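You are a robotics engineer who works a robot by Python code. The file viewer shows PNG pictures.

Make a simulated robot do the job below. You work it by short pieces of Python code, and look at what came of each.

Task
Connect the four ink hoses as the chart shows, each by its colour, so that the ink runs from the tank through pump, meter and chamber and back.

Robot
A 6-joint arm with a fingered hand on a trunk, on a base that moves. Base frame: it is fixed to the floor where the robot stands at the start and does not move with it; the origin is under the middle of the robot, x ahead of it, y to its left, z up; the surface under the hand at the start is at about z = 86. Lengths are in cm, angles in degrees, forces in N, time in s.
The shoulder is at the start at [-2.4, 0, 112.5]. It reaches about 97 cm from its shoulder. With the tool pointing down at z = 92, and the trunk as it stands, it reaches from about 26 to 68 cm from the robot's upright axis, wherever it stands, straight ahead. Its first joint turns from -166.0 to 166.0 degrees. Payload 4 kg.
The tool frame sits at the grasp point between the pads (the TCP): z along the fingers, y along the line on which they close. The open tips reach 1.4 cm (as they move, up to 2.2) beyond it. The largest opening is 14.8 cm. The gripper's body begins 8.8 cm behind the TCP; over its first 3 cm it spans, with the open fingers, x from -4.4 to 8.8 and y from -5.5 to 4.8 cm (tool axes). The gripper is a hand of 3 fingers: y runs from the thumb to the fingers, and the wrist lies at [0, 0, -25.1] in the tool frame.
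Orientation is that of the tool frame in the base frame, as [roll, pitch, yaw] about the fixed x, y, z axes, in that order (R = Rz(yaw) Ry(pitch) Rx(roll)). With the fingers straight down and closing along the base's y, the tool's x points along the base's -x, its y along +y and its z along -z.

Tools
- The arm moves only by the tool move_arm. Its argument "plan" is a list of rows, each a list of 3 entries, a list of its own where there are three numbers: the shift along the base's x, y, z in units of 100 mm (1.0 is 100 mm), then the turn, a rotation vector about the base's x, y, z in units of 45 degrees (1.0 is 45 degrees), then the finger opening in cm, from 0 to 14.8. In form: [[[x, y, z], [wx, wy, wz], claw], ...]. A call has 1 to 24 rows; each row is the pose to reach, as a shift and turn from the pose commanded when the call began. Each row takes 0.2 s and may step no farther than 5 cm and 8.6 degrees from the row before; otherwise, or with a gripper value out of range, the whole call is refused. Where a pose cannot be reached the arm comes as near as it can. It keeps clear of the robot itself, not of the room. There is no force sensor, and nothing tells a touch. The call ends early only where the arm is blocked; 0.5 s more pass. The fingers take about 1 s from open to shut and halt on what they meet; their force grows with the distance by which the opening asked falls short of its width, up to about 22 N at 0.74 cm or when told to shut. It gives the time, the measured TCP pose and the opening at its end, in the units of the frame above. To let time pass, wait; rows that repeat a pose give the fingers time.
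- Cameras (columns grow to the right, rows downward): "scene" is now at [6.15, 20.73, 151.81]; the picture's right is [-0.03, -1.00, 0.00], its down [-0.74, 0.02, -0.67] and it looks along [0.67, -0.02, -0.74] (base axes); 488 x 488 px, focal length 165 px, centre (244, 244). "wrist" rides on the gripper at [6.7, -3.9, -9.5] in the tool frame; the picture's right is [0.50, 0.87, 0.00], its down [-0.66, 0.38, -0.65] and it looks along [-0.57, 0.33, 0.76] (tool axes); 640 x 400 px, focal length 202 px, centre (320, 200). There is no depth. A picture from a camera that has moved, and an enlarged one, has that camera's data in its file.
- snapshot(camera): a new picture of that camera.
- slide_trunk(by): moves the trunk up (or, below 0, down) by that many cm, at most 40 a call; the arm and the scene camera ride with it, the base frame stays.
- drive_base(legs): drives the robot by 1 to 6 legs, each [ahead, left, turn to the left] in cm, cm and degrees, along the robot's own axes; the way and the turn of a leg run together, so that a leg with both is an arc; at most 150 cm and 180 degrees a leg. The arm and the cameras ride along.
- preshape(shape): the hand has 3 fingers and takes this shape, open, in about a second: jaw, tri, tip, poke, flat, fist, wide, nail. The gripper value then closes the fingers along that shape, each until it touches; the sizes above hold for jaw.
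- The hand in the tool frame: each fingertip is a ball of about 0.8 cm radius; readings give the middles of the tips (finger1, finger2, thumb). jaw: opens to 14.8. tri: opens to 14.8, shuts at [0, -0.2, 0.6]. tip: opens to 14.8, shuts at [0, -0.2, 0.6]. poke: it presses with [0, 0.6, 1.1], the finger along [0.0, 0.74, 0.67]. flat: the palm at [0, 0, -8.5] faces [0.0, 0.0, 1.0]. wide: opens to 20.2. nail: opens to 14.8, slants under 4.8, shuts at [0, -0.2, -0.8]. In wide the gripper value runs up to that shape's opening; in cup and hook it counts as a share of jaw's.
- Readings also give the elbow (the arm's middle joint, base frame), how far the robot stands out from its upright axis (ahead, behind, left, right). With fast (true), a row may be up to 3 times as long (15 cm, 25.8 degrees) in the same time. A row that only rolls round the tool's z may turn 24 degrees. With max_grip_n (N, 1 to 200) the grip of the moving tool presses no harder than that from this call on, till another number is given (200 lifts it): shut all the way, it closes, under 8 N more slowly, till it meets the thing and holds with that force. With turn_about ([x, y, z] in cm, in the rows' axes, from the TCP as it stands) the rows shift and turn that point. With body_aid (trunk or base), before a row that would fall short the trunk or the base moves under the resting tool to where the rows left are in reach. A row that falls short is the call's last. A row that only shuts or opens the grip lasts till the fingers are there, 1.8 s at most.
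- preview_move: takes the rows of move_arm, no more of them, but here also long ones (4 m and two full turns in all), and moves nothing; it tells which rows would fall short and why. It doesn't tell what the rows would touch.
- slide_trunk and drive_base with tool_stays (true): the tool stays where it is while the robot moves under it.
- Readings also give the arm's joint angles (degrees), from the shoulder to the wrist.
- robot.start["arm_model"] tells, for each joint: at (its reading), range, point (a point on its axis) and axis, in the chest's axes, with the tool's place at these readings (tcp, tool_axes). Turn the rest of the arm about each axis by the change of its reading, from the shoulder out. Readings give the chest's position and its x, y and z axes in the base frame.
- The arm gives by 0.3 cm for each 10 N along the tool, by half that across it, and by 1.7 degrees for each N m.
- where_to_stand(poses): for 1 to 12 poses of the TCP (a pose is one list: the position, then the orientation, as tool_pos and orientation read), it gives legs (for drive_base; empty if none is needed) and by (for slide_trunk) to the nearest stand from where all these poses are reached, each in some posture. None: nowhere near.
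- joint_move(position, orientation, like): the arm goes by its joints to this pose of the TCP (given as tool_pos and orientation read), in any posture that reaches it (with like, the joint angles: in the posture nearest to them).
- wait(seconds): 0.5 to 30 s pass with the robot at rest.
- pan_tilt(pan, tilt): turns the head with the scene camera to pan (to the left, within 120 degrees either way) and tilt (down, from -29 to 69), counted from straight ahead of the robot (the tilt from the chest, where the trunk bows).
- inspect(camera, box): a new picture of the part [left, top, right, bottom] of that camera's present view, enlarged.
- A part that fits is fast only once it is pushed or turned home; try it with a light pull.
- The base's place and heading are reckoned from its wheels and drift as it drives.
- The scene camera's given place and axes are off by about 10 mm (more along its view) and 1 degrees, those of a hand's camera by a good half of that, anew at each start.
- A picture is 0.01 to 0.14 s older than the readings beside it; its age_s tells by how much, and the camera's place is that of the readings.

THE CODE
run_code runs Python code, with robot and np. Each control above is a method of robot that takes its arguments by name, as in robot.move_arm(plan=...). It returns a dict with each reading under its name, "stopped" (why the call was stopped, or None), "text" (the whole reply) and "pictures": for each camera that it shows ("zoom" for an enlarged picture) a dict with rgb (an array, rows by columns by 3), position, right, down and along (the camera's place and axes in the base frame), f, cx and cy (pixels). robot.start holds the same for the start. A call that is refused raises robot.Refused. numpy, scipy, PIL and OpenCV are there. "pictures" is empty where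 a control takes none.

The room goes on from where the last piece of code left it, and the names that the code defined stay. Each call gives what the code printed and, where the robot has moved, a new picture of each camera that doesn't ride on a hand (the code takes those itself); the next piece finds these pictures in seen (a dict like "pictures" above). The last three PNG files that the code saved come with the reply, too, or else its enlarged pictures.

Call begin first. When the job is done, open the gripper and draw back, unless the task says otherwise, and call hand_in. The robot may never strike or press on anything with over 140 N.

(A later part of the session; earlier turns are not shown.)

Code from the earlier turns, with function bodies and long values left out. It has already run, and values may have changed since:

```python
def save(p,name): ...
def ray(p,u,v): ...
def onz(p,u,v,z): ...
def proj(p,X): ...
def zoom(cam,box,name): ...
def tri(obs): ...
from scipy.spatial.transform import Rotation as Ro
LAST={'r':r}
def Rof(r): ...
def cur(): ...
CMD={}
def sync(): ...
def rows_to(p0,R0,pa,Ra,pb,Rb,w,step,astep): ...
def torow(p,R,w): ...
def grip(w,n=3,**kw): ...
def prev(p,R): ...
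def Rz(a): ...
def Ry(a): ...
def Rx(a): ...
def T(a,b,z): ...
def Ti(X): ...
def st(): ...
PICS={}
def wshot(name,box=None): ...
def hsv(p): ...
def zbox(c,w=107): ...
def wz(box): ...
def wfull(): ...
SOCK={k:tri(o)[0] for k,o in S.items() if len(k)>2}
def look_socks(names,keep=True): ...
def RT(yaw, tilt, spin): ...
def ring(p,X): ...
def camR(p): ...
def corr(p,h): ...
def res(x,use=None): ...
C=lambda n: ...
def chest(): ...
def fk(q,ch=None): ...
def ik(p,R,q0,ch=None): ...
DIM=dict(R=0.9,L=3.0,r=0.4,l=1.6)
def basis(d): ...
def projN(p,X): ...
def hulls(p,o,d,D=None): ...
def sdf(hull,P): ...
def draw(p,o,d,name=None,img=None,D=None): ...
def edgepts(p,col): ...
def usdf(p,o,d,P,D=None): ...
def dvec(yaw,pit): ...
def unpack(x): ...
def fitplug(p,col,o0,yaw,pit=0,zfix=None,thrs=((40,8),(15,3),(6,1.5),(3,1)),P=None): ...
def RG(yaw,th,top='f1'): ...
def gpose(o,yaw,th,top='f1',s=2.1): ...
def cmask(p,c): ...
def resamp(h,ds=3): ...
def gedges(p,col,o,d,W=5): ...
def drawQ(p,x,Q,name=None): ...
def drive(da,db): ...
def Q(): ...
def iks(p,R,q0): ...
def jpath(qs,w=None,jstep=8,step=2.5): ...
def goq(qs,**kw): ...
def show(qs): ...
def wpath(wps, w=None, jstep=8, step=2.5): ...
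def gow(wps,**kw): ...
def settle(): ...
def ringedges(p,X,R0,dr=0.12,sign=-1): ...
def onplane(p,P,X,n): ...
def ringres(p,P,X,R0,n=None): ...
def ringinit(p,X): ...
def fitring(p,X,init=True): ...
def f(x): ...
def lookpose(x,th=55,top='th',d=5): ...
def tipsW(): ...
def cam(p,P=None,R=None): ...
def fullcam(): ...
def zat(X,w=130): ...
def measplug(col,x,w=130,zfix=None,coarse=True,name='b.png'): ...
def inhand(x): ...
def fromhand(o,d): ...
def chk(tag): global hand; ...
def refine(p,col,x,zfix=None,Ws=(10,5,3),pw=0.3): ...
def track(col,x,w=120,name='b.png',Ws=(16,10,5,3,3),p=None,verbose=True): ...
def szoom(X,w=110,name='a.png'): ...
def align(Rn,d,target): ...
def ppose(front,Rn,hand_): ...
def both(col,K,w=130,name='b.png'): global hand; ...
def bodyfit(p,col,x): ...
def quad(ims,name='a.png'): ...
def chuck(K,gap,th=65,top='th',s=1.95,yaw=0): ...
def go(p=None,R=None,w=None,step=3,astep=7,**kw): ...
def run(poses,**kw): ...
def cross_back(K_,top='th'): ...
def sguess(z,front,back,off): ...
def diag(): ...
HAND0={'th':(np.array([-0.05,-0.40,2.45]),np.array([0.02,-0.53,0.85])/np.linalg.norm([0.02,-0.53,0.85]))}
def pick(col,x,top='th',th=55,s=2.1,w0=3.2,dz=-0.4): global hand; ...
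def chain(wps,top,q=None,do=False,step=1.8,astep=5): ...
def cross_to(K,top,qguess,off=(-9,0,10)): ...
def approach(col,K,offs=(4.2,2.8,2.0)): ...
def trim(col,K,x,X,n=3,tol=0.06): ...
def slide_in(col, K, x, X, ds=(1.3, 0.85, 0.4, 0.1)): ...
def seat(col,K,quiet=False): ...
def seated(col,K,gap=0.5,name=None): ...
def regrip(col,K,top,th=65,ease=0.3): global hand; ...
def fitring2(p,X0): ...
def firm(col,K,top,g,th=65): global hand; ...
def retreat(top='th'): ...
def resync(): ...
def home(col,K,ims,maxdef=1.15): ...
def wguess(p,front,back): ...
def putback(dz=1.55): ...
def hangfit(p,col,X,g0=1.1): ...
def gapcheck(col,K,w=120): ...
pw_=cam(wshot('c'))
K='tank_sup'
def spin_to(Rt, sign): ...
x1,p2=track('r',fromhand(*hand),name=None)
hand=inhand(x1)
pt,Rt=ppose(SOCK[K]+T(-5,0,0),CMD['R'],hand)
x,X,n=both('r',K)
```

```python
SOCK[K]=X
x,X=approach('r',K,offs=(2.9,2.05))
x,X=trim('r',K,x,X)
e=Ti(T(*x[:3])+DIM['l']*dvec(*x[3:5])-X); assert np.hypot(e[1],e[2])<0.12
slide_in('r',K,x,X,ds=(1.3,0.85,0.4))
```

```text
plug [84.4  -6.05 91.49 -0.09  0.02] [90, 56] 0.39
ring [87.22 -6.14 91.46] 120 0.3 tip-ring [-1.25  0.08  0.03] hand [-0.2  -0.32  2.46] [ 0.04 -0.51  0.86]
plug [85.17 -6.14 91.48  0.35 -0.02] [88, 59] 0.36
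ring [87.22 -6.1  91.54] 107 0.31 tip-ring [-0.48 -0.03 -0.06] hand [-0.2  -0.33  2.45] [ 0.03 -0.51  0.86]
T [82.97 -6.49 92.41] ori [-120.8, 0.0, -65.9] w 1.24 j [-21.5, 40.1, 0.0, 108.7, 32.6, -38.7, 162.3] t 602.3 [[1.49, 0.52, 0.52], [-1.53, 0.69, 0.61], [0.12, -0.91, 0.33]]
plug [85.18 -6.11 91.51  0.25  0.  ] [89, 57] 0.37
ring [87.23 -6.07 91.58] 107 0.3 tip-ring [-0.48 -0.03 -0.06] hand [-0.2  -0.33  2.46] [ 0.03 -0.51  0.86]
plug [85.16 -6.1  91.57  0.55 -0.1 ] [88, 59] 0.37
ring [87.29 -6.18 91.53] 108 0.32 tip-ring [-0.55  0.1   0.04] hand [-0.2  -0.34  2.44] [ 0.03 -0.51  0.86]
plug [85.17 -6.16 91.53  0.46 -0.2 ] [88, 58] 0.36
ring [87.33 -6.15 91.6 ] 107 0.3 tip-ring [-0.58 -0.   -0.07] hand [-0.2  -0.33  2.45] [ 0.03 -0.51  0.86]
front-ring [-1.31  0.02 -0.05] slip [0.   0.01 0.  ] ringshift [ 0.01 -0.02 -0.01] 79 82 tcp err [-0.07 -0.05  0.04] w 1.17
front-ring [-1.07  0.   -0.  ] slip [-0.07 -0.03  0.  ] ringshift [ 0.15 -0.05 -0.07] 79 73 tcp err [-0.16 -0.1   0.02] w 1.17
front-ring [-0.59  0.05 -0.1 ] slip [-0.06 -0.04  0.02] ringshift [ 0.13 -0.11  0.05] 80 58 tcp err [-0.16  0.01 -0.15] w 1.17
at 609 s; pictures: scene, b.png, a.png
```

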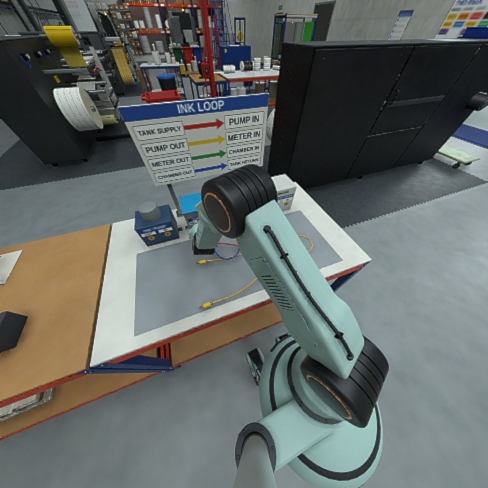

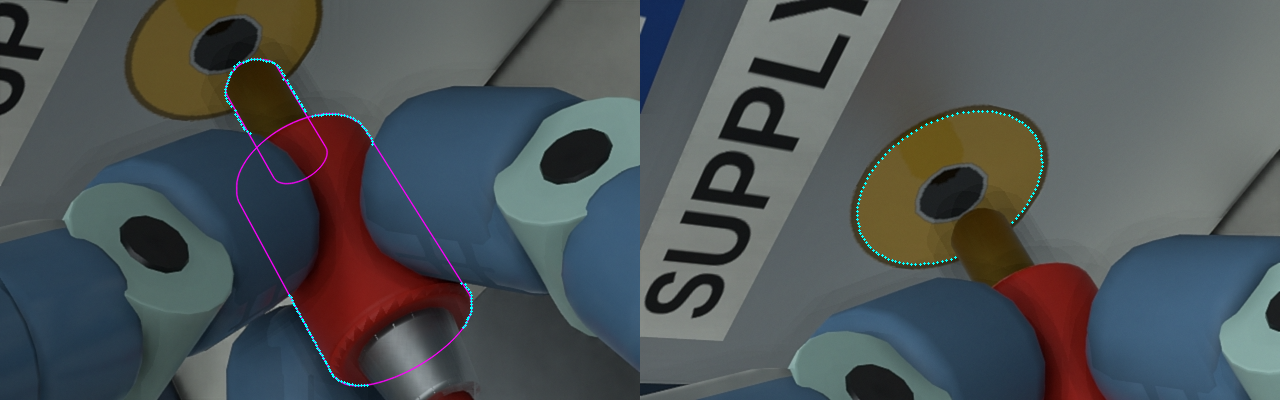

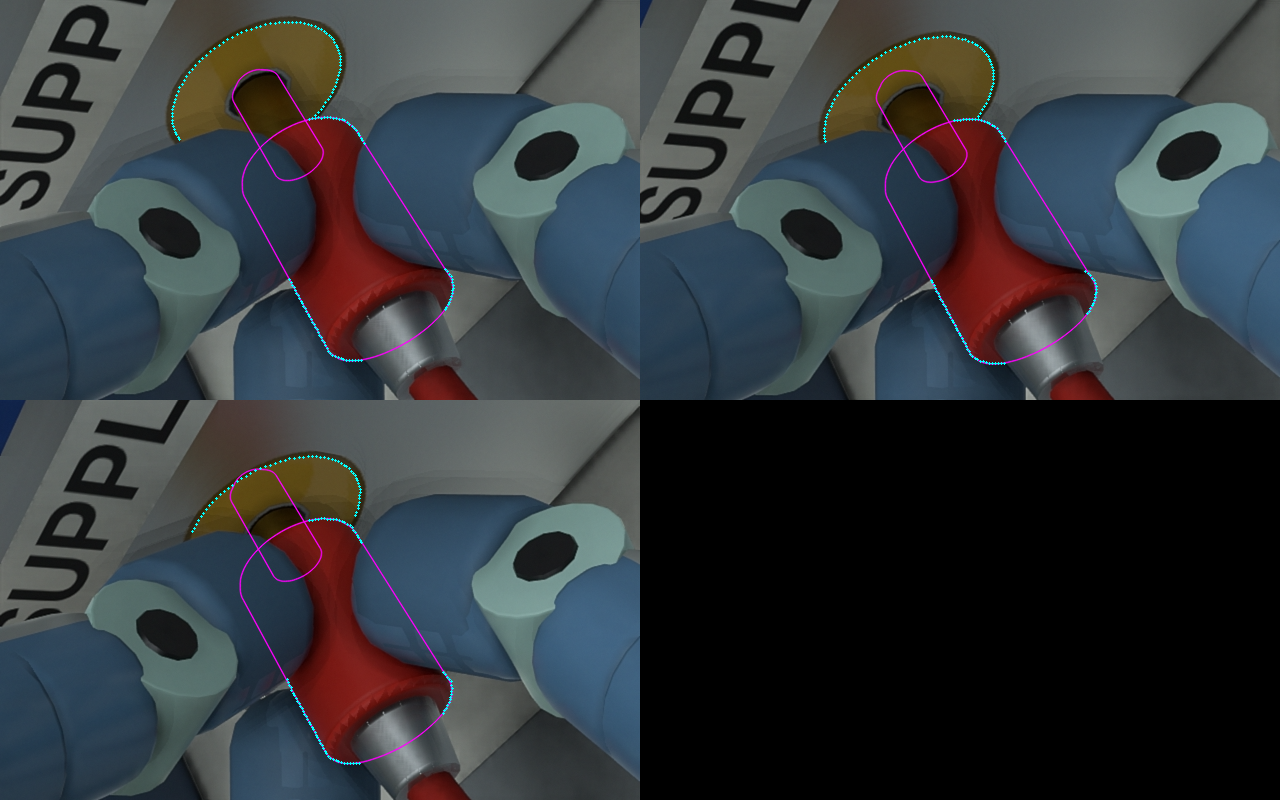

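```python
ims=regrip('r',K,'th',ease=0.15); home('r',K,ims)
```

```text
[-22.36  44.26   0.   106.43  32.37 -46.58 164.31] 0.0 []
FREE front-ring [-0.6   0.03 -0.07] ang [0.63 0.19] ringshift [-0.13 -0.11  0.05] 175 59
T [84.15 -6.29 91.98] ori [-114.7, 0.0, -67.9] w 1.45 j [-22.4, 44.2, 0.0, 106.9, 32.1, -47.4, 164.6] t 615.6 [[1.29, 0.68, 0.59], [-1.32, 0.77, 0.54], [0.01, -1.16, 0.54]]
front-ring [-0.53  0.09 -0.1 ] slip [-0.03  0.13 -0.22] ringshift [-0.1   0.04 -0.12] 90 58 tcp err [ 0.04 -0.03  0.08] w 1.45
front-ring [-0.55  0.05 -0.05] slip [-0.13  0.13 -0.26] ringshift [ 0.42  0.04 -0.09] 87 56 tcp err [-0.38  0.06 -0.01] w 1.46
front-ring [-0.45  0.06 -0.06] slip [-0.16  0.12 -0.29] ringshift [ 0.49  0.02 -0.1 ] 87 55 tcp err [-0.44 -0.1   0.02] w 1.46
front-ring [-0.39  0.05 -0.07] slip [-0.18  0.12 -0.31] ringshift [ 0.62  0.03 -0.12] 89 54 tcp err [-0.54 -0.01  0.08] w 1.46
front-ring [-0.33  0.07 -0.11] slip [-0.21  0.11 -0.29] ringshift [ 0.72  0.   -0.06] 89 52 tcp err [-0.72 -0.07  0.06] w 1.47
front-ring [ 0.04  0.07 -0.12] slip [-0.2   0.12 -0.3 ] ringshift [ 0.55 -0.   -0.06] 90 47 tcp err [-0.58  0.04  0.15] w 1.47
clicked True
pull:
front-ring [ 0.19  0.12 -0.18] slip [-0.02  0.13 -0.26] ringshift [-0.36 -0.03  0.04] 86 46 tcp err [ 0.43  0.2  -0.01] w 1.42
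FREE front-ring [-0.03  0.    0.01] ang [ 0.56 -1.34] ringshift [ 0.14 -0.02 -0.14] 165 64
at 628 s; pictures: scene, a.png
```

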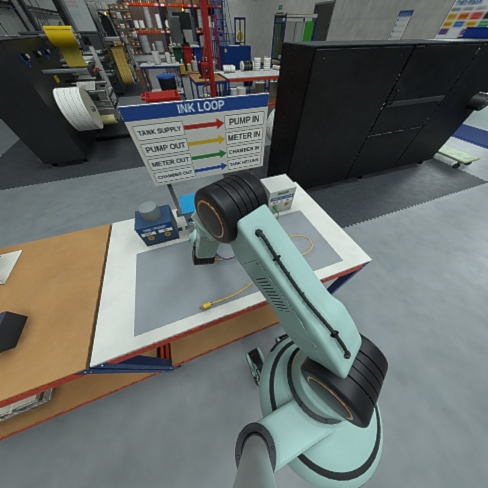

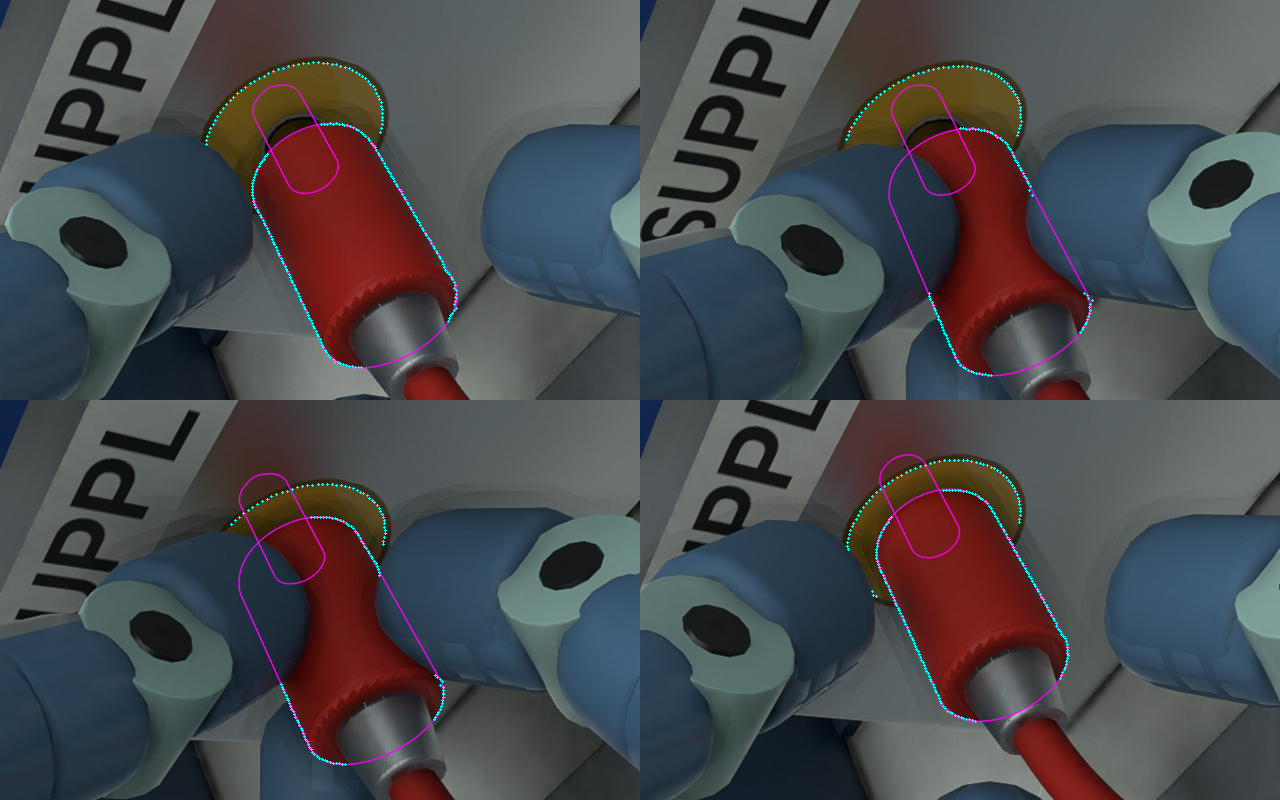

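```python
def cross_back2(K_,top='th',sg=1):
    pC,RC_=gpose(SOCK[K_]+T(-9,0,7),0,55,top); go(pC,RC_); qC=Q()
    pB,RB=gpose(SOCK[K_]+T(-16,-1*sg,10),55*sg,42,top); qB,e,b=iks(pB,RB,[qC[0]+20*sg,20,0,115,80*sg,32,60*sg]); print(qB,e,b); assert not b
    qM=(qB+qC)/2; qM[5]=0
    gow([((pB+pC)/2,qM),(pB,qB)])
retreat(); cross_back2(K); st()
go(T(62,-10,104),RG(100,5,'th'),w=13); st()
z=szoom(T(64,-22,88),160); wshot('c')
```

```text
[ -3.52  15.15   0.   117.62  74.12  31.64  66.95] 0.0 []
T [ 70.14  -8.59 102.97] ori [-138.0, 0.1, -13.3] w 3.28 j [-3.5, 15.2, 0.0, 117.6, 74.3, 31.6, 67.1] t 633.7 [[2.23, 1.17, 0.59], [-2.09, 1.2, 0.52], [-0.06, -2.51, 0.6]]
T [ 62.19 -10.04 103.96] ori [-175.1, 0.0, 32.2] w 13.06 j [-16.5, 13.2, 0.0, 105.7, 3.5, 53.2, 96.0] t 635.9 [[6.28, 3.65, 0.5], [-6.33, 3.62, 0.6], [-0.03, -7.36, 0.55]]
at 636 s; pictures: scene, a.png, c.png
```

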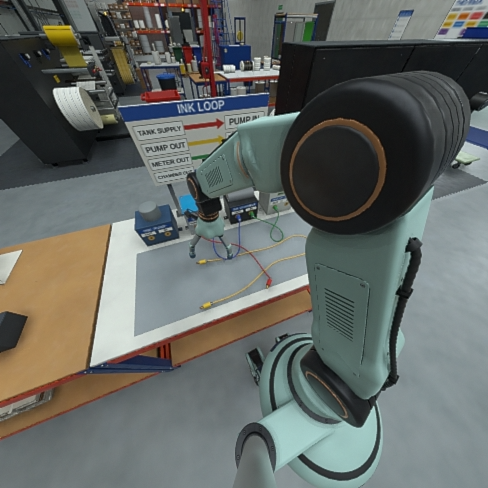

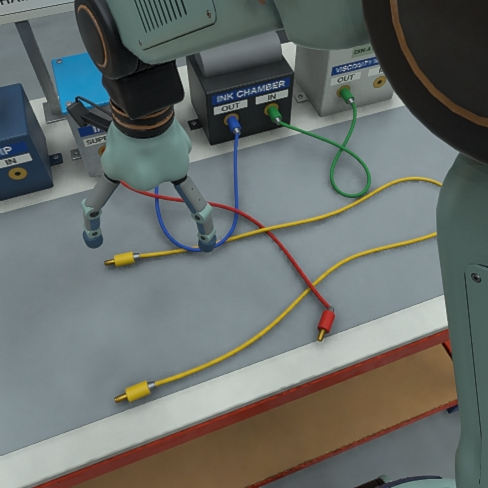

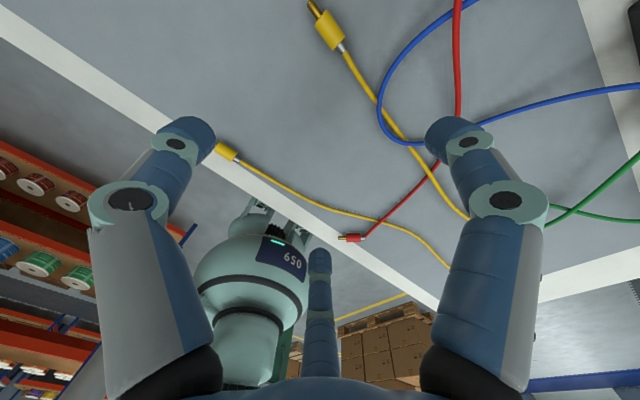

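```python
x=wguess(cam(PICS['c']),(321,14),(338,44)); print(x)
grip(6,1)
chain([((x[0]-1,x[1],96),x[3],50)],'th',do=True,step=3,astep=7)
go(*lookpose(x,top='th',d=4.0)); settle(); st(); diag()
x,p=measplug('y',x,w=150); wshot('c')
```

```text
[68.4  -2.98 86.95 77.59  0.  ]
(np.float64(67.40225986664016), np.float64(-2.9801337114274187), 96) 77.58710711427477 50 [ -1.67  27.08   0.   114.95  78.75  48.49  40.42] maxstep 10.4 set()
T [70.89 -6.7  90.6 ] ori [-125.0, 0.2, 9.8] w 5.94 j [2.4, 40.7, 0.0, 106.4, 83.4, 54.3, 31.2] t 641.7 [[3.29, 1.94, 0.69], [-3.24, 1.9, 0.66], [-0.04, -3.78, 0.61]]
read-cmd [ 0.11  0.06 -0.23] rot [0.04 0.2  0.11] cam-cmdcam [ 0.09  0.02 -0.21] [ 0.18 -0.    0.04] fk [ 0.01 -0.01 -0.2 ]
plug [68.29 -2.96 87.32 83.3   0.63] [113, 38] 0.21
at 642 s; pictures: scene, b.png, c.png
```

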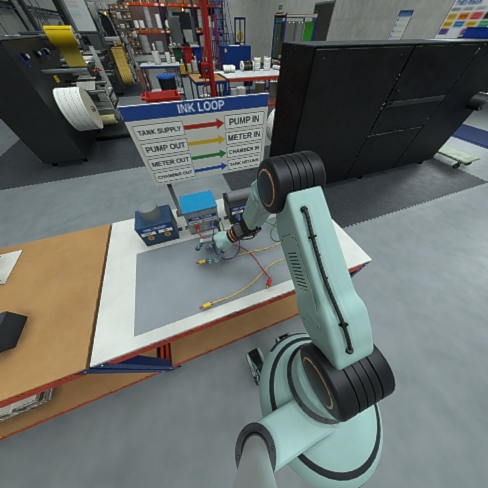

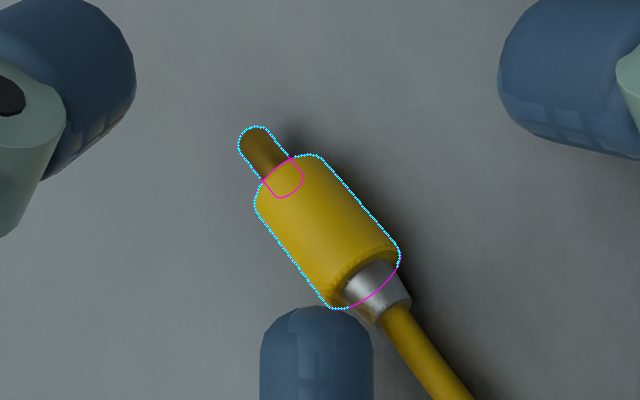

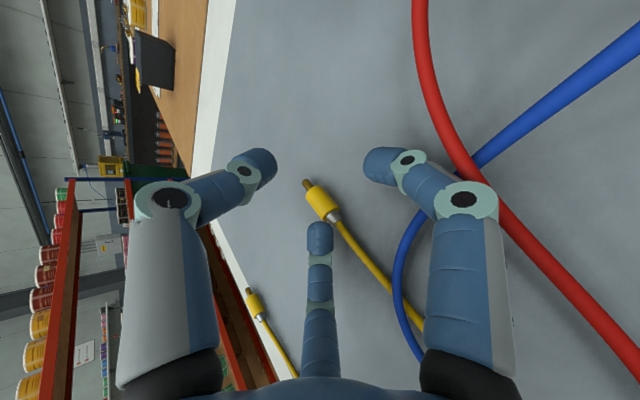

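```python
pick('y',x,top='th',w0=3.1,dz=-0.45)
chain([((62,-2,90),95,55),((55,-3,92),108,55)],'th',do=True,step=1.0,astep=4); st(); szoom(T(62,-20,88),130,name='a.png'); wshot('c')
```

```text
T [68.18 -5.08 88.13] ori [-125.0, 0.0, 15.2] w 3.07 j [0.8, 43.4, 0.0, 107.1, 82.3, 55.2, 26.9] t 645.0 [[2.03, 1.01, 0.52], [-2.01, 1.04, 0.51], [-0.06, -2.26, 0.61]]
T [68.21 -4.93 88.03] ori [-124.8, 0.1, 15.2] w 1.02 j [0.8, 43.6, 0.0, 107.0, 82.5, 55.2, 26.8] t 647.6 [[1.37, 0.6, 0.56], [-1.48, 0.75, 0.62], [-0.01, -1.02, 0.55]]
T [68.07 -5.   89.73] ori [-125.0, 0.2, 15.1] w 0.98 j [0.8, 41.2, 0.0, 107.8, 81.4, 55.4, 28.6] t 649.8 [[1.37, 0.6, 0.56], [-1.48, 0.75, 0.62], [-0.08, -0.75, 0.53]]
plug [68.05 -2.83 88.56 83.18 -3.76] [81, 44] 0.28
hand (array([-0.25, -0.27,  2.41]), array([ 0.  , -0.52,  0.85]))
(62, -2, 90) 95 55 [ -0.5   38.07   0.   111.7   72.54  58.98  26.65] maxstep 1.4 set()
(55, -3, 92) 108 55 [ -0.63  33.85   0.   116.27  61.84  63.36  24.14] maxstep 1.6 set()
T [55.64 -4.99 93.1 ] ori [-124.6, -0.1, 40.1] w 0.98 j [-0.4, 34.0, 0.0, 116.4, 61.9, 63.6, 23.7] t 653.0 [[1.24, 0.56, 0.62], [-1.48, 0.75, 0.62], [-0.11, -0.68, 0.37]]
at 653 s; pictures: scene, b.png, a.png, c.png
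```

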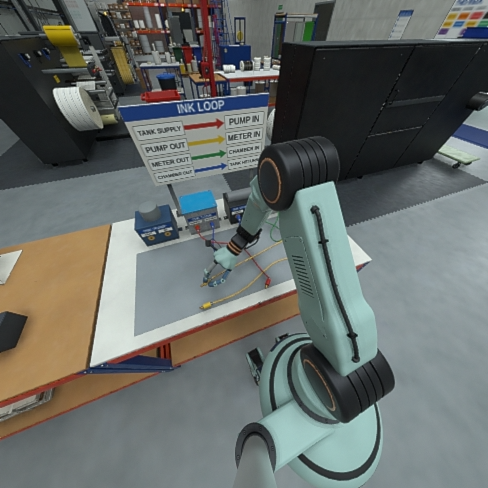

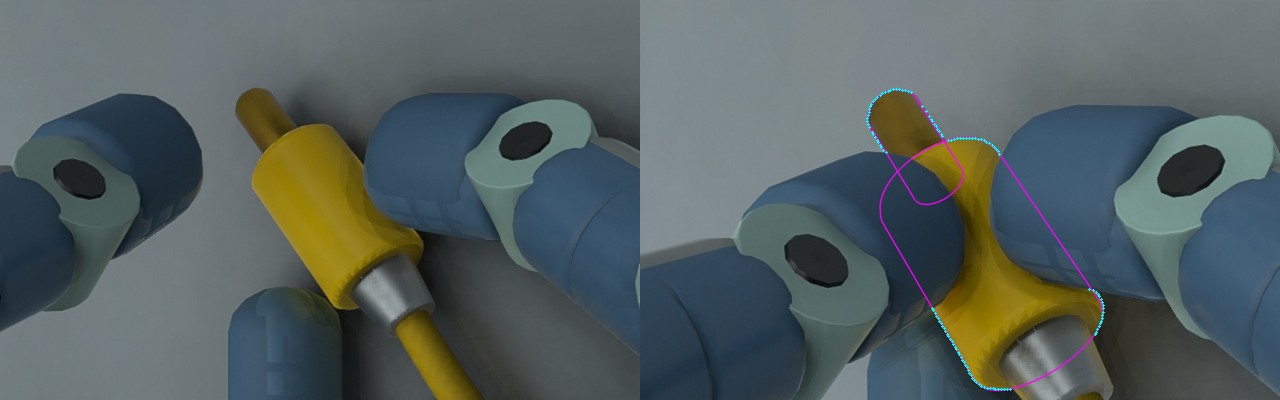

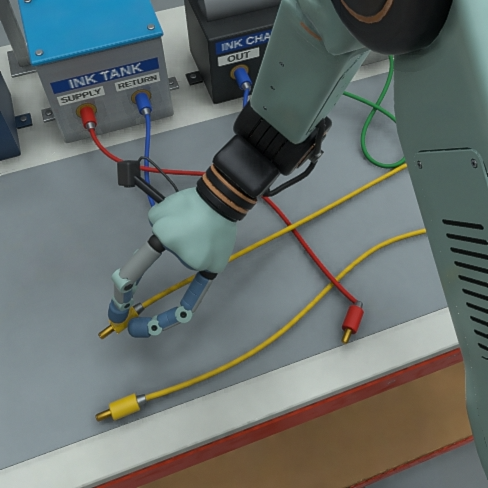

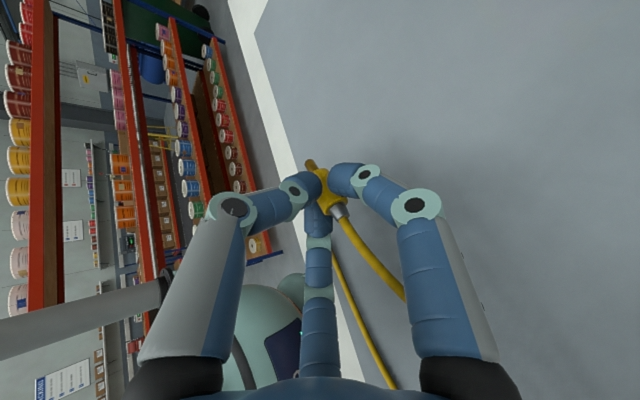

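```python
x1,p2=track('y',fromhand(*hand),name=None); hand=inhand(x1); print(hand)
def quality():
    t=np.array(LAST['r']['fingertips']); o,d=hand; out=[]
    for i in range(3):
        v=t[i]-o; s=v@d; out.append(np.r_[s,CMD['R']@(v-s*d)@np.array([0,0,1.])])
    print('tips along/up',np.array(out).round(2).tolist())
quality()
chain([((56,-2,89.5),102,57)],'th',do=True,step=1.0,astep=4)
xx=fromhand(*hand); go(CMD['p']+[0,0,87.15-xx[2]],step=0.5); xx=fromhand(*hand)
grip(3.4,4); go(CMD['p']+[0,0,4],step=1.2)
go(*lookpose(xx*[1,1,1,1,0],top='th',d=4.0),w=6); settle()
x,p=measplug('y',xx*[1,1,1,1,0],w=150,name='c.png')
def pick(col,x,top='th',th=55,s=2.1,w0=3.1,dz=-0.4,F=6):
    global hand
    pp,RR=gpose(T(x[0],x[1],x[2]+dz),x[3],th,top,s)
    go(pp+[0,0,4],RR,w=w0); grip(w0,1); go(pp+[0,0,0.65],step=1); a=zat(T(*x[:3])-dvec(x[3],0),160); go(pp,step=0.35); st()
    grip(0,5,max_grip_n=5); settle(); st()
    go(pp+[0,0,1.7],step=0.5); grip(0,2,max_grip_n=F); settle(); st()
    x1,p1=track(col,fromhand(*HAND0[top]),name=None); hand=inhand(x1); print('hand',hand); quality()
    quad([a['rgb'],p1['ov']],'b.png')
pick('y',x,dz=-0.45,s=2.15)
```

```text
plug [ 54.73  -3.    91.93 107.45  -3.95] [78, 40] 0.31
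(array([-0.26, -0.22,  2.43]), array([ 0.01, -0.52,  0.86]))
tips along/up [[-1.94, 0.27], [-2.06, 0.11], [-1.53, 1.46]]
(56, -2, 89.5) 102 57 [ -0.51  37.61   0.   117.61  70.26  61.35  19.39] maxstep 2.9 set()
plug [ 55.79  -2.09  87.16 101.84   0.63] [113, 41] 0.17
T [56.22 -4.35 88.07] ori [-124.9, 0.0, 34.0] w 2.97 j [-0.7, 40.4, 0.0, 117.3, 71.2, 58.7, 17.2] t 663.4 [[1.9, 0.81, 0.61], [-2.07, 0.83, 0.49], [-0.04, -2.29, 0.57]]
T [56.31 -4.09 87.78] ori [-124.8, 0.1, 34.0] w 1.25 j [-0.8, 40.6, 0.0, 117.2, 71.4, 58.7, 17.0] t 665.8 [[1.42, 0.58, 0.6], [-1.58, 0.6, 0.61], [-0.01, -1.13, 0.49]]
T [56.22 -4.15 89.52] ori [-124.9, 0.1, 34.0] w 1.15 j [-0.8, 38.1, 0.0, 118.2, 70.4, 59.2, 18.8] t 668.5 [[1.38, 0.68, 0.56], [-1.49, 0.77, 0.71], [0.03, -0.98, 0.48]]
plug [ 55.54  -1.97  88.49 101.19  -4.67] [86, 45] 0.27
hand (array([-0.22, -0.41,  2.45]), array([ 0.01, -0.5 ,  0.86]))
tips along/up [[-2.17, 0.02], [-2.12, -0.14], [-1.41, 1.48]]
at 669 s; pictures: scene, c.png, b.png
```

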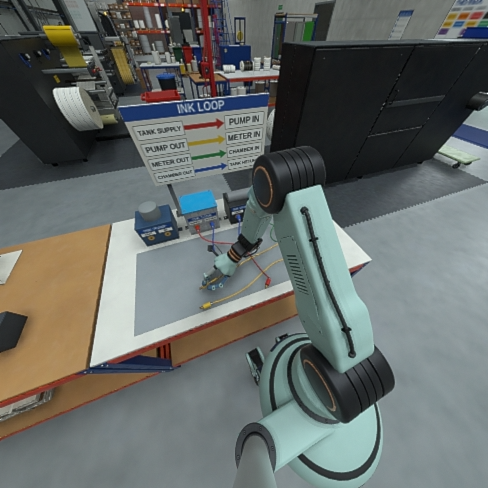

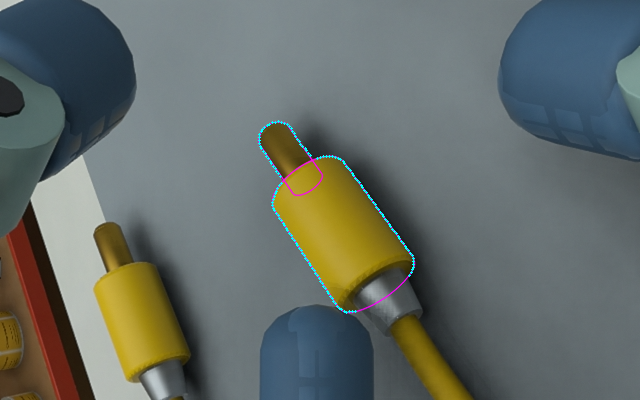

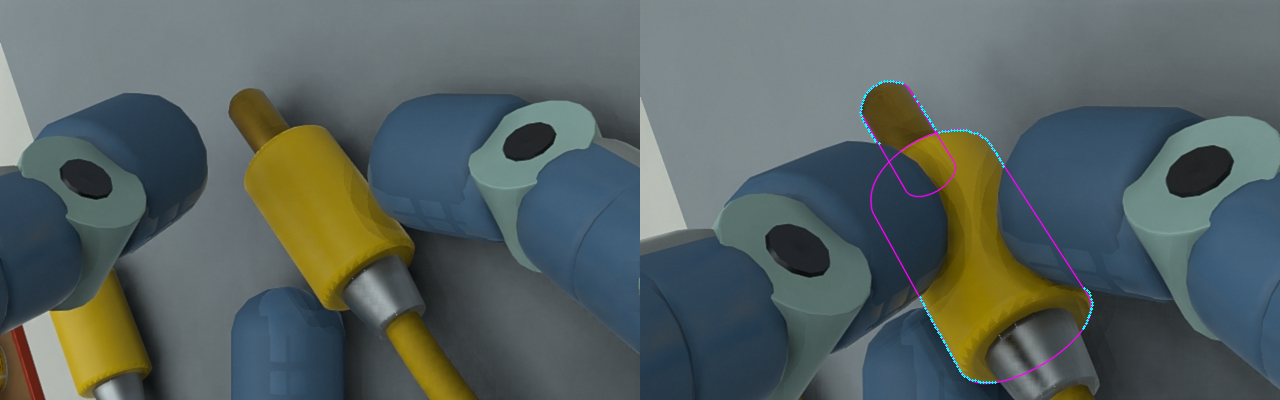

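```python
K='m_in'; SOCK[K]=SOCK['m_out']+T(0,-7.6,0)
wps=[((56,-6,102),100,52),((58,-18,116),85,46),((62,-35,124),60,46),((67,-50,124),35,50),((73,-57,115),12,56),((78,-57.7,101),0,58)]
q=chain(wps,'th')
print(iks(*ppose(SOCK[K],RG(0,58,'th'),hand),q),iks(*chuck(K,0.5,65,'th'),q))
```

```text
(56, -6, 102) 100 52 [  3.33  17.39   0.   120.38  58.49  65.66  37.58] maxstep 2.9 set()
(58, -18, 116) 85 46 [ 19.96   0.28   0.   113.66  48.33  78.27  57.86] maxstep 2.0 set()
(62, -35, 124) 60 46 [42.68  2.01  0.   99.39 50.13 86.75 69.47] maxstep 2.4 set()
(67, -50, 124) 35 50 [53.98 10.98  0.   91.04 57.77 78.61 78.04] maxstep 1.7 set()
(73, -57, 115) 12 56 [ 51.3   16.77   0.   101.56  76.63  53.37  71.64] maxstep 3.7 set()
(78, -57.7, 101) 0 58 [ 42.72  29.68   0.   108.03 111.03  39.85  43.86] maxstep 4.6 set()
(array([ 36.71,  48.02,   0.  ,  91.38, 120.58,  38.64,  37.55]), 0.0, []) (array([ 37.11,  49.68,   0.  ,  94.46, 129.44,  45.73,  28.55]), 0.0, [])
at 669 s; pictures: none, as the robot has not moved
```

```python
chain(wps[:2],'th',do=True,step=1.6,astep=4); szoom(T(62,-25,92),160,name='a.png')
chain(wps[2:4],'th',do=True,step=1.6,astep=4); st(); szoom(T(64,-35,92),170,name='c.png')
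x1,p2=track('y',fromhand(*hand)); hand=inhand(x1); quality()
```

```text
(56, -6, 102) 100 52 [  3.33  17.39   0.   120.38  58.49  65.66  37.58] maxstep 2.6 set()
(58, -18, 116) 85 46 [ 19.96   0.28   0.   113.66  48.33  78.27  57.86] maxstep 1.9 set()
(62, -35, 124) 60 46 [42.69  1.99  0.   99.41 50.14 86.76 69.46] maxstep 2.1 set()
(67, -50, 124) 35 50 [53.99 10.96  0.   91.06 57.78 78.62 78.03] maxstep 1.5 set()
T [ 65.49 -51.21 125.34] ori [-130.1, 0.1, -32.8] w 1.29 j [54.1, 11.4, 0.0, 90.2, 57.6, 79.0, 78.4] t 679.2 [[1.38, 0.68, 0.56], [-1.56, 0.55, 0.58], [0.03, -0.98, 0.48]]
plug [ 67.06 -49.73 123.96  34.65  -9.22] [82, 50] 0.41
tips along/up [[-2.15, -0.05], [-2.09, 0.05], [-1.38, 1.4]]
at 679 s; pictures: scene, a.png, c.png, b.png
```

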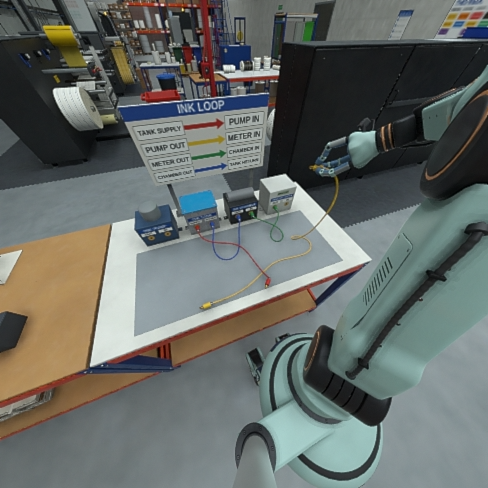

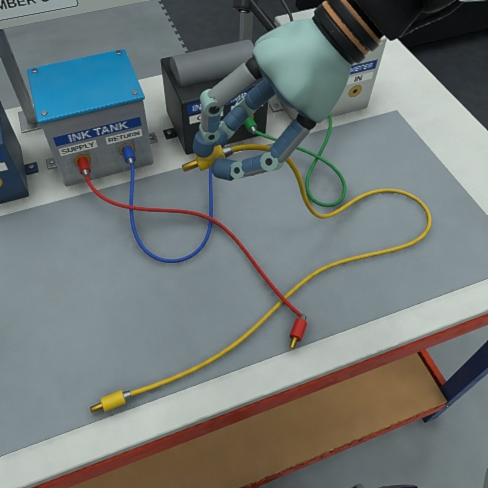

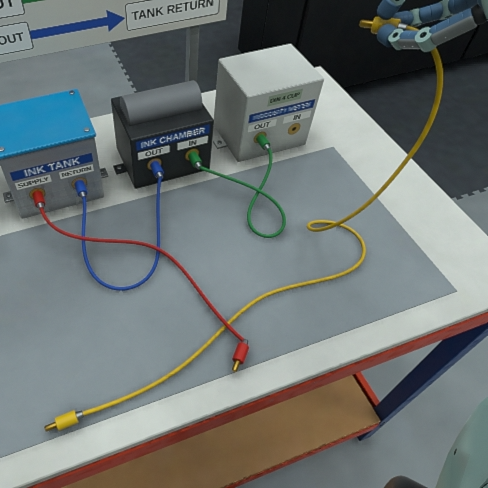

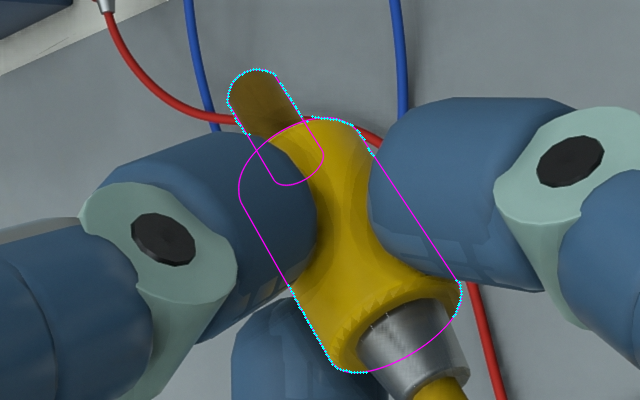

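```python
chain(wps[4:],'th',do=True,step=1.5,astep=4); st(); szoom(T(66,-48,90),110,name='c.png')
pt,Rt=ppose(SOCK[K]+T(-5,0,0),RG(0,58,'th'),hand); go(pt,Rt,step=1.5,astep=3); settle(); st()
x,X,n=both('y',K); quality(); szoom(T(70,-48,90),110)
```

```text
(73, -57, 115) 12 56 [ 51.31  16.75   0.   101.58  76.64  53.38  71.63] maxstep 3.3 set()
(78, -57.7, 101) 0 58 [ 42.72  29.66   0.   108.05 111.03  39.86  43.85] maxstep 4.1 set()
T [ 76.07 -57.78 102.19] ori [-121.7, -0.2, -67.8] w 1.28 j [42.7, 29.8, 0.0, 107.9, 111.3, 40.0, 43.4] t 683.9 [[1.47, 0.62, 0.42], [-1.56, 0.55, 0.58], [0.03, -0.98, 0.48]]
T [ 79.57 -57.96  92.22] ori [-120.8, 0.1, -67.8] w 1.28 j [39.7, 44.5, 0.0, 100.9, 123.3, 42.7, 31.3] t 686.4 [[1.47, 0.62, 0.42], [-1.56, 0.55, 0.58], [0.03, -0.98, 0.48]]
plug [ 81.85 -57.78  91.44  -1.    -1.3 ] [90, 55] 0.24
ring [ 86.94 -57.74  91.61] 120 0.17 tip-ring [-3.51 -0.06 -0.2 ] hand [-0.19 -0.41  2.45] [ 0.02 -0.49  0.87]
tips along/up [[-2.24, 0.1], [-2.13, 0.08], [-1.43, 1.47]]
at 686 s; pictures: scene, c.png, b.png, a.png
```

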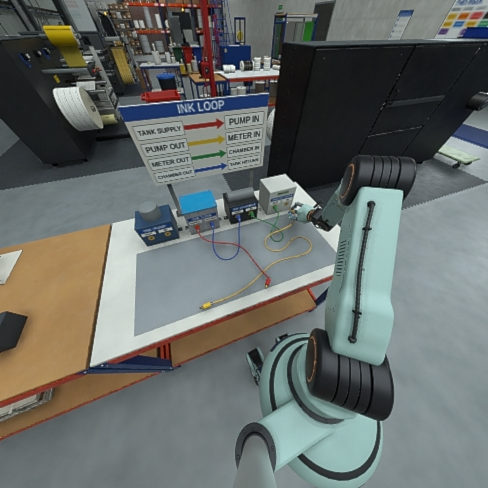

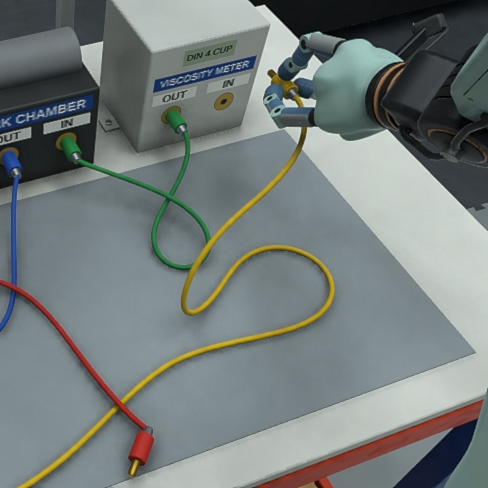

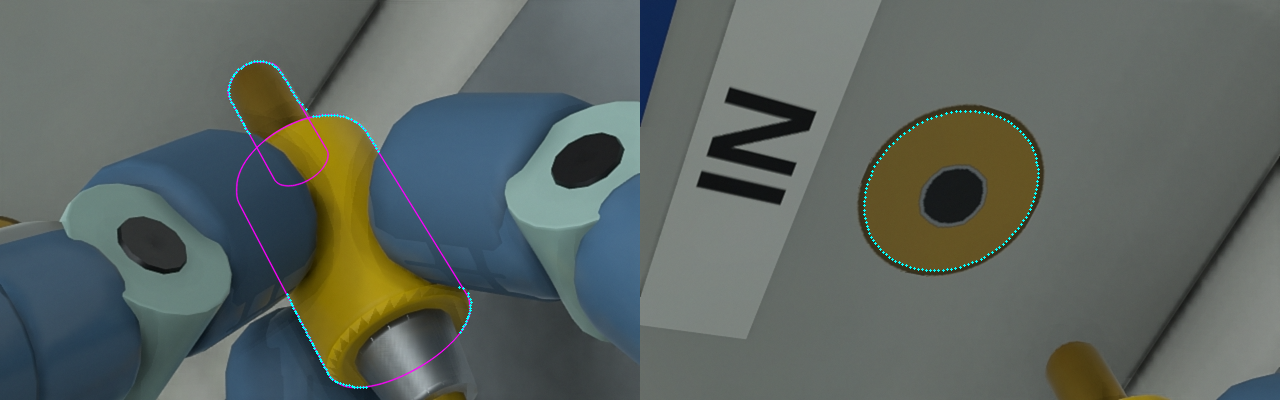

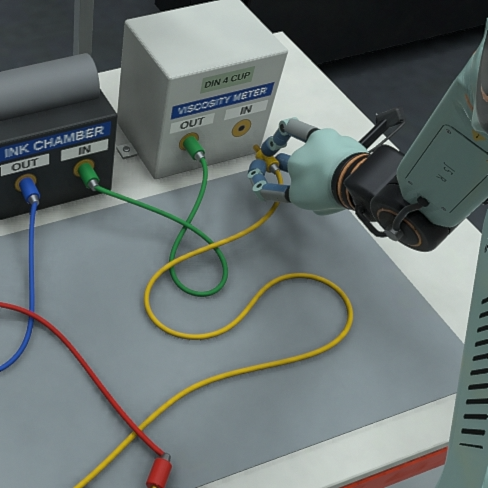

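```python
SOCK[K]=X
x,X=approach('y',K,offs=(2.9,2.05))
x,X=trim('y',K,x,X,tol=0.07)
e=Ti(T(*x[:3])+DIM['l']*dvec(*x[3:5])-X); assert np.hypot(e[1],e[2])<0.12
slide_in('y',K,x,X,ds=(1.3,0.85,0.4))
```

```text
plug [ 84.02 -57.77  91.63   0.44  -0.72] [91, 57] 0.34
ring [ 86.96 -57.79  91.56] 116 0.33 tip-ring [-1.37  0.04  0.05] hand [-0.16 -0.42  2.42] [ 0.02 -0.48  0.88]
plug [ 84.94 -57.78  91.53  -1.07   0.69] [91, 55] 0.37
ring [ 86.87 -57.76  91.59] 101 0.21 tip-ring [-0.36 -0.06 -0.04] hand [-0.17 -0.41  2.45] [ 0.03 -0.49  0.87]
T [ 82.52 -58.    92.24] ori [-118.8, -0.4, -67.2] w 1.28 j [38.0, 47.3, 0.0, 95.4, 123.8, 42.3, 32.5] t 688.9 [[1.47, 0.62, 0.42], [-1.56, 0.55, 0.58], [0.03, -0.98, 0.48]]
front-ring [-1.35 -0.05 -0.02] slip [ 0.    0.01 -0.01] ringshift [ 0.05  0.03 -0.05] 76 79 tcp err [-0.09  0.07  0.06] w 1.27
front-ring [-1.12 -0.02  0.03] slip [-0.08 -0.04  0.03] ringshift [ 0.19 -0.05 -0.06] 71 73 tcp err [-0.12  0.1  -0.02] w 1.29
front-ring [-0.64  0.   -0.04] slip [-0.08 -0.01 -0.  ] ringshift [ 0.16 -0.04 -0.02] 68 62 tcp err [-0.03  0.04 -0.12] w 1.29
at 693 s; pictures: scene, b.png, a.png
```

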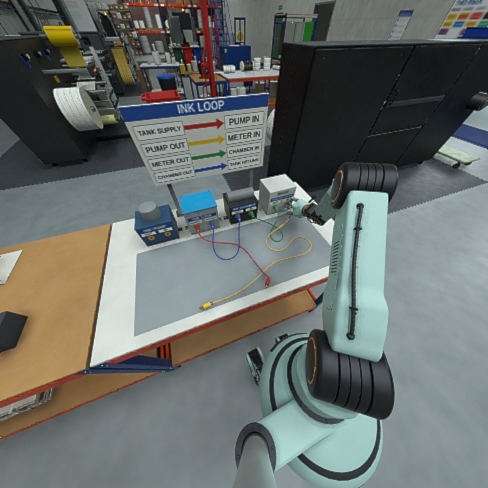

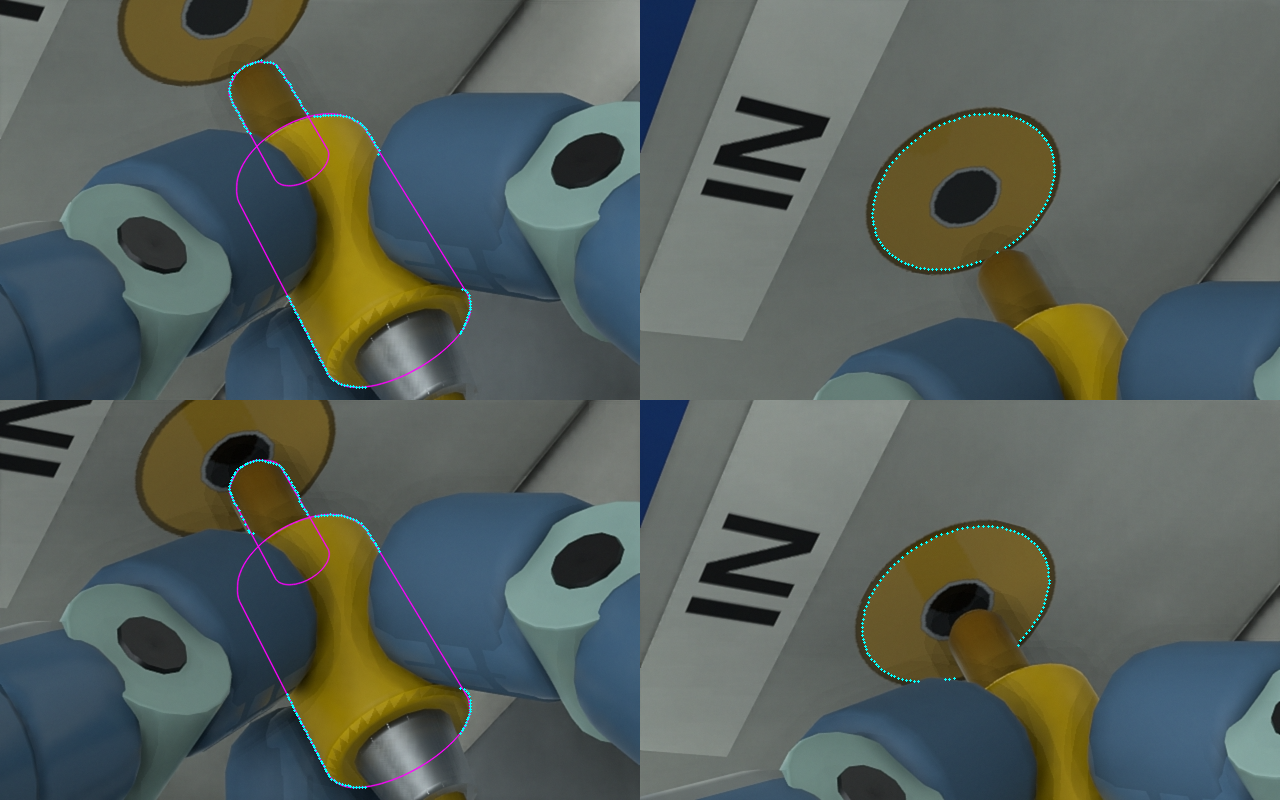

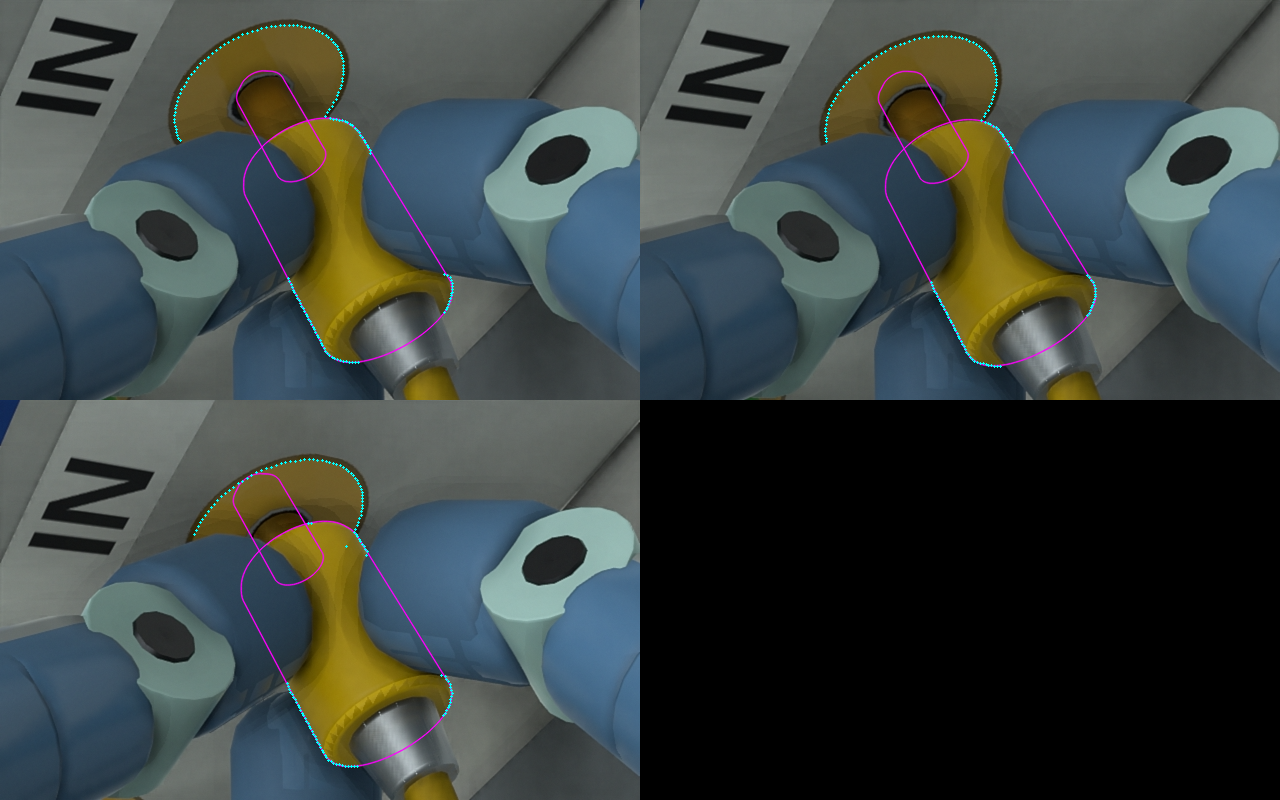

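```python
ims=regrip('y',K,'th',ease=0.15); home('y',K,ims)
```

```text
[ 37.14  49.59   0.    94.39 129.29  45.65  28.73] 0.0 []
FREE front-ring [-0.69 -0.03  0.02] ang [0.41 0.56] ringshift [-0.04  0.01 -0.01] 145 64
T [ 83.75 -57.79  91.94] ori [-114.9, 0.0, -68.0] w 1.62 j [37.2, 49.6, 0.0, 94.7, 129.6, 46.0, 28.4] t 698.5 [[1.32, 0.71, 0.5], [-1.32, 0.78, 0.49], [-0.05, -1.48, 0.55]]
front-ring [-0.62  0.09 -0.03] slip [ 0.01  0.05 -0.06] ringshift [-0.06 -0.04 -0.03] 74 64 tcp err [ 0.09 -0.05  0.11] w 1.62
front-ring [-0.55  0.08 -0.01] slip [-0.11  0.03 -0.12] ringshift [ 0.36 -0.01 -0.08] 71 64 tcp err [-0.4  -0.    0.11] w 1.69
front-ring [-0.52  0.02  0.05] slip [-0.18 -0.01 -0.04] ringshift [ 0.45  0.01 -0.06] 70 62 tcp err [-0.36 -0.05  0.04] w 1.69
front-ring [-0.43  0.07 -0.07] slip [-0.16  0.07 -0.14] ringshift [ 0.58  0.04 -0.04] 67 61 tcp err [-0.48 -0.04  0.02] w 1.72
front-ring [-0.44 -0.01  0.05] slip [-0.26 -0.01 -0.04] ringshift [ 0.69  0.04 -0.07] 66 61 tcp err [-0.66  0.01  0.07] w 1.72
front-ring [-0.06 -0.01  0.03] slip [-0.23 -0.01 -0.02] ringshift [ 0.54  0.04 -0.02] 62 55 tcp err [-0.55 -0.07 -0.04] w 1.73
front-ring [ 0.03 -0.01  0.01] slip [-0.23  0.03 -0.07] ringshift [ 0.66  0.08 -0.05] 59 52 tcp err [-0.66 -0.13 -0.04] w 1.75
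clicked True
pull:
front-ring [ 0.08  0.04 -0.02] slip [-0.06 -0.04 -0.01] ringshift [-0.28 -0.04  0.04] 55 56 tcp err [ 0.25 -0.01 -0.03] w 1.62
FREE front-ring [-0.04 -0.01  0.07] ang [-1.4  -0.72] ringshift [-0.04 -0.08 -0.04] 106 71
at 711 s; pictures: scene, a.png
```

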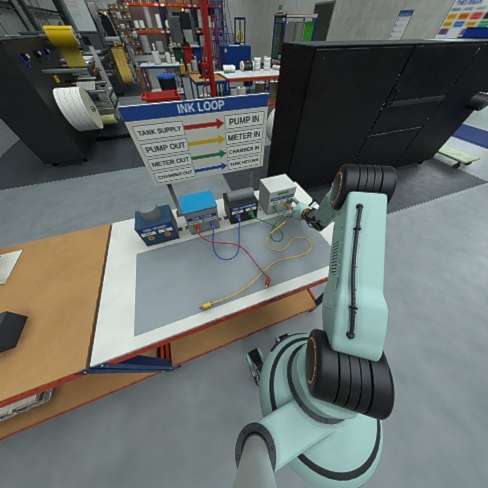

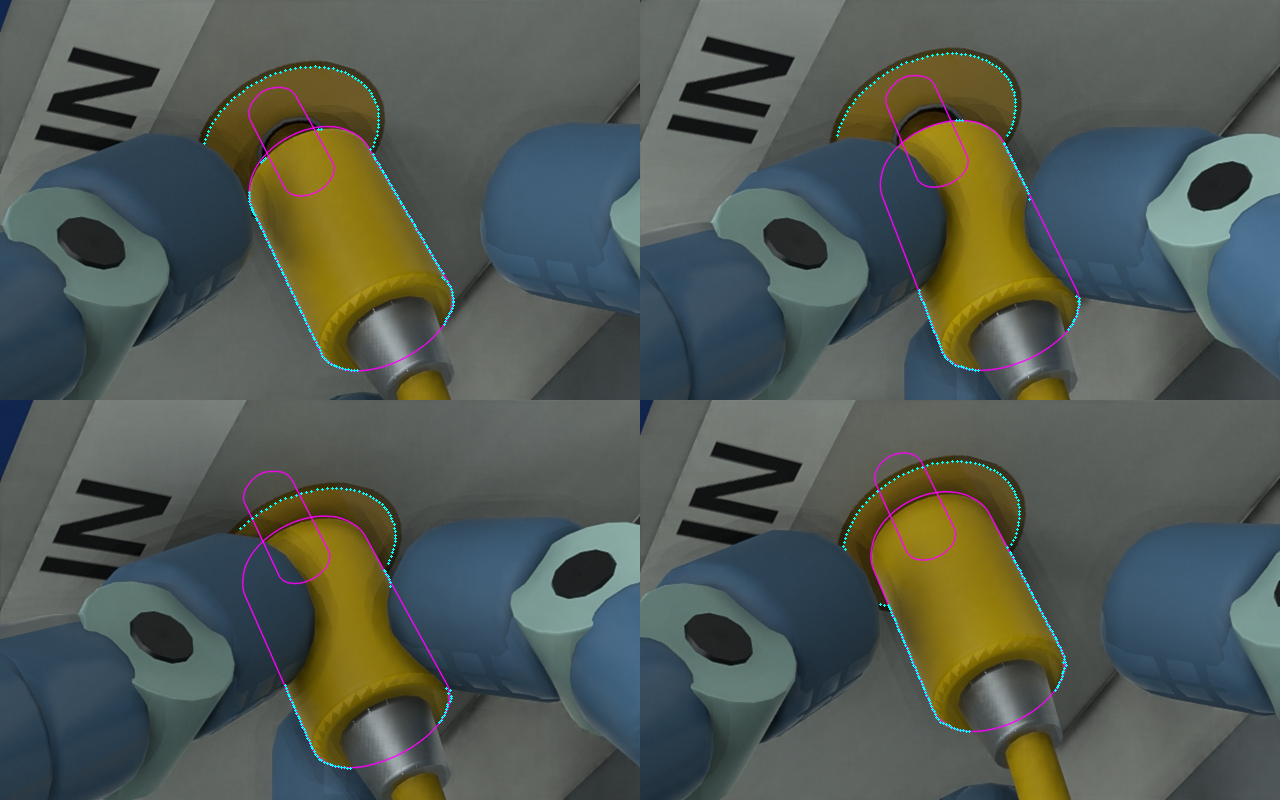

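```python
retreat()
chain([((74,-55,104),20,52),((64,-44,106),60,40),((56,-32,104),100,15)],'th',do=True,step=3,astep=6)
go(T(53,-27,97),RG(140,0,'th'),w=12); settle(); st()
pw_=cam(wshot('c')); z=szoom(T(56,-25,88),120)
```

```text
(74, -55, 104) 20 52 [ 48.29  27.69   0.   101.29  77.79  52.8   59.37] maxstep 10.9 set()
(64, -44, 106) 60 40 [ 45.27  21.23   0.   100.69  46.94  71.98  53.19] maxstep 5.1 set()
(56, -32, 104) 100 15 [ 21.92   6.71   0.   115.4   18.3   59.85  49.35] maxstep 4.0 set()
T [ 53.08 -26.93  96.92] ori [-179.9, 0.1, 71.8] w 11.74 j [3.0, 5.6, 0.0, 131.6, 0.7, 35.3, 38.5] t 720.4 [[5.85, 3.39, 0.63], [-5.95, 3.41, 0.58], [-0.02, -6.76, 0.64]]
at 720 s; pictures: scene, c.png, a.png
```

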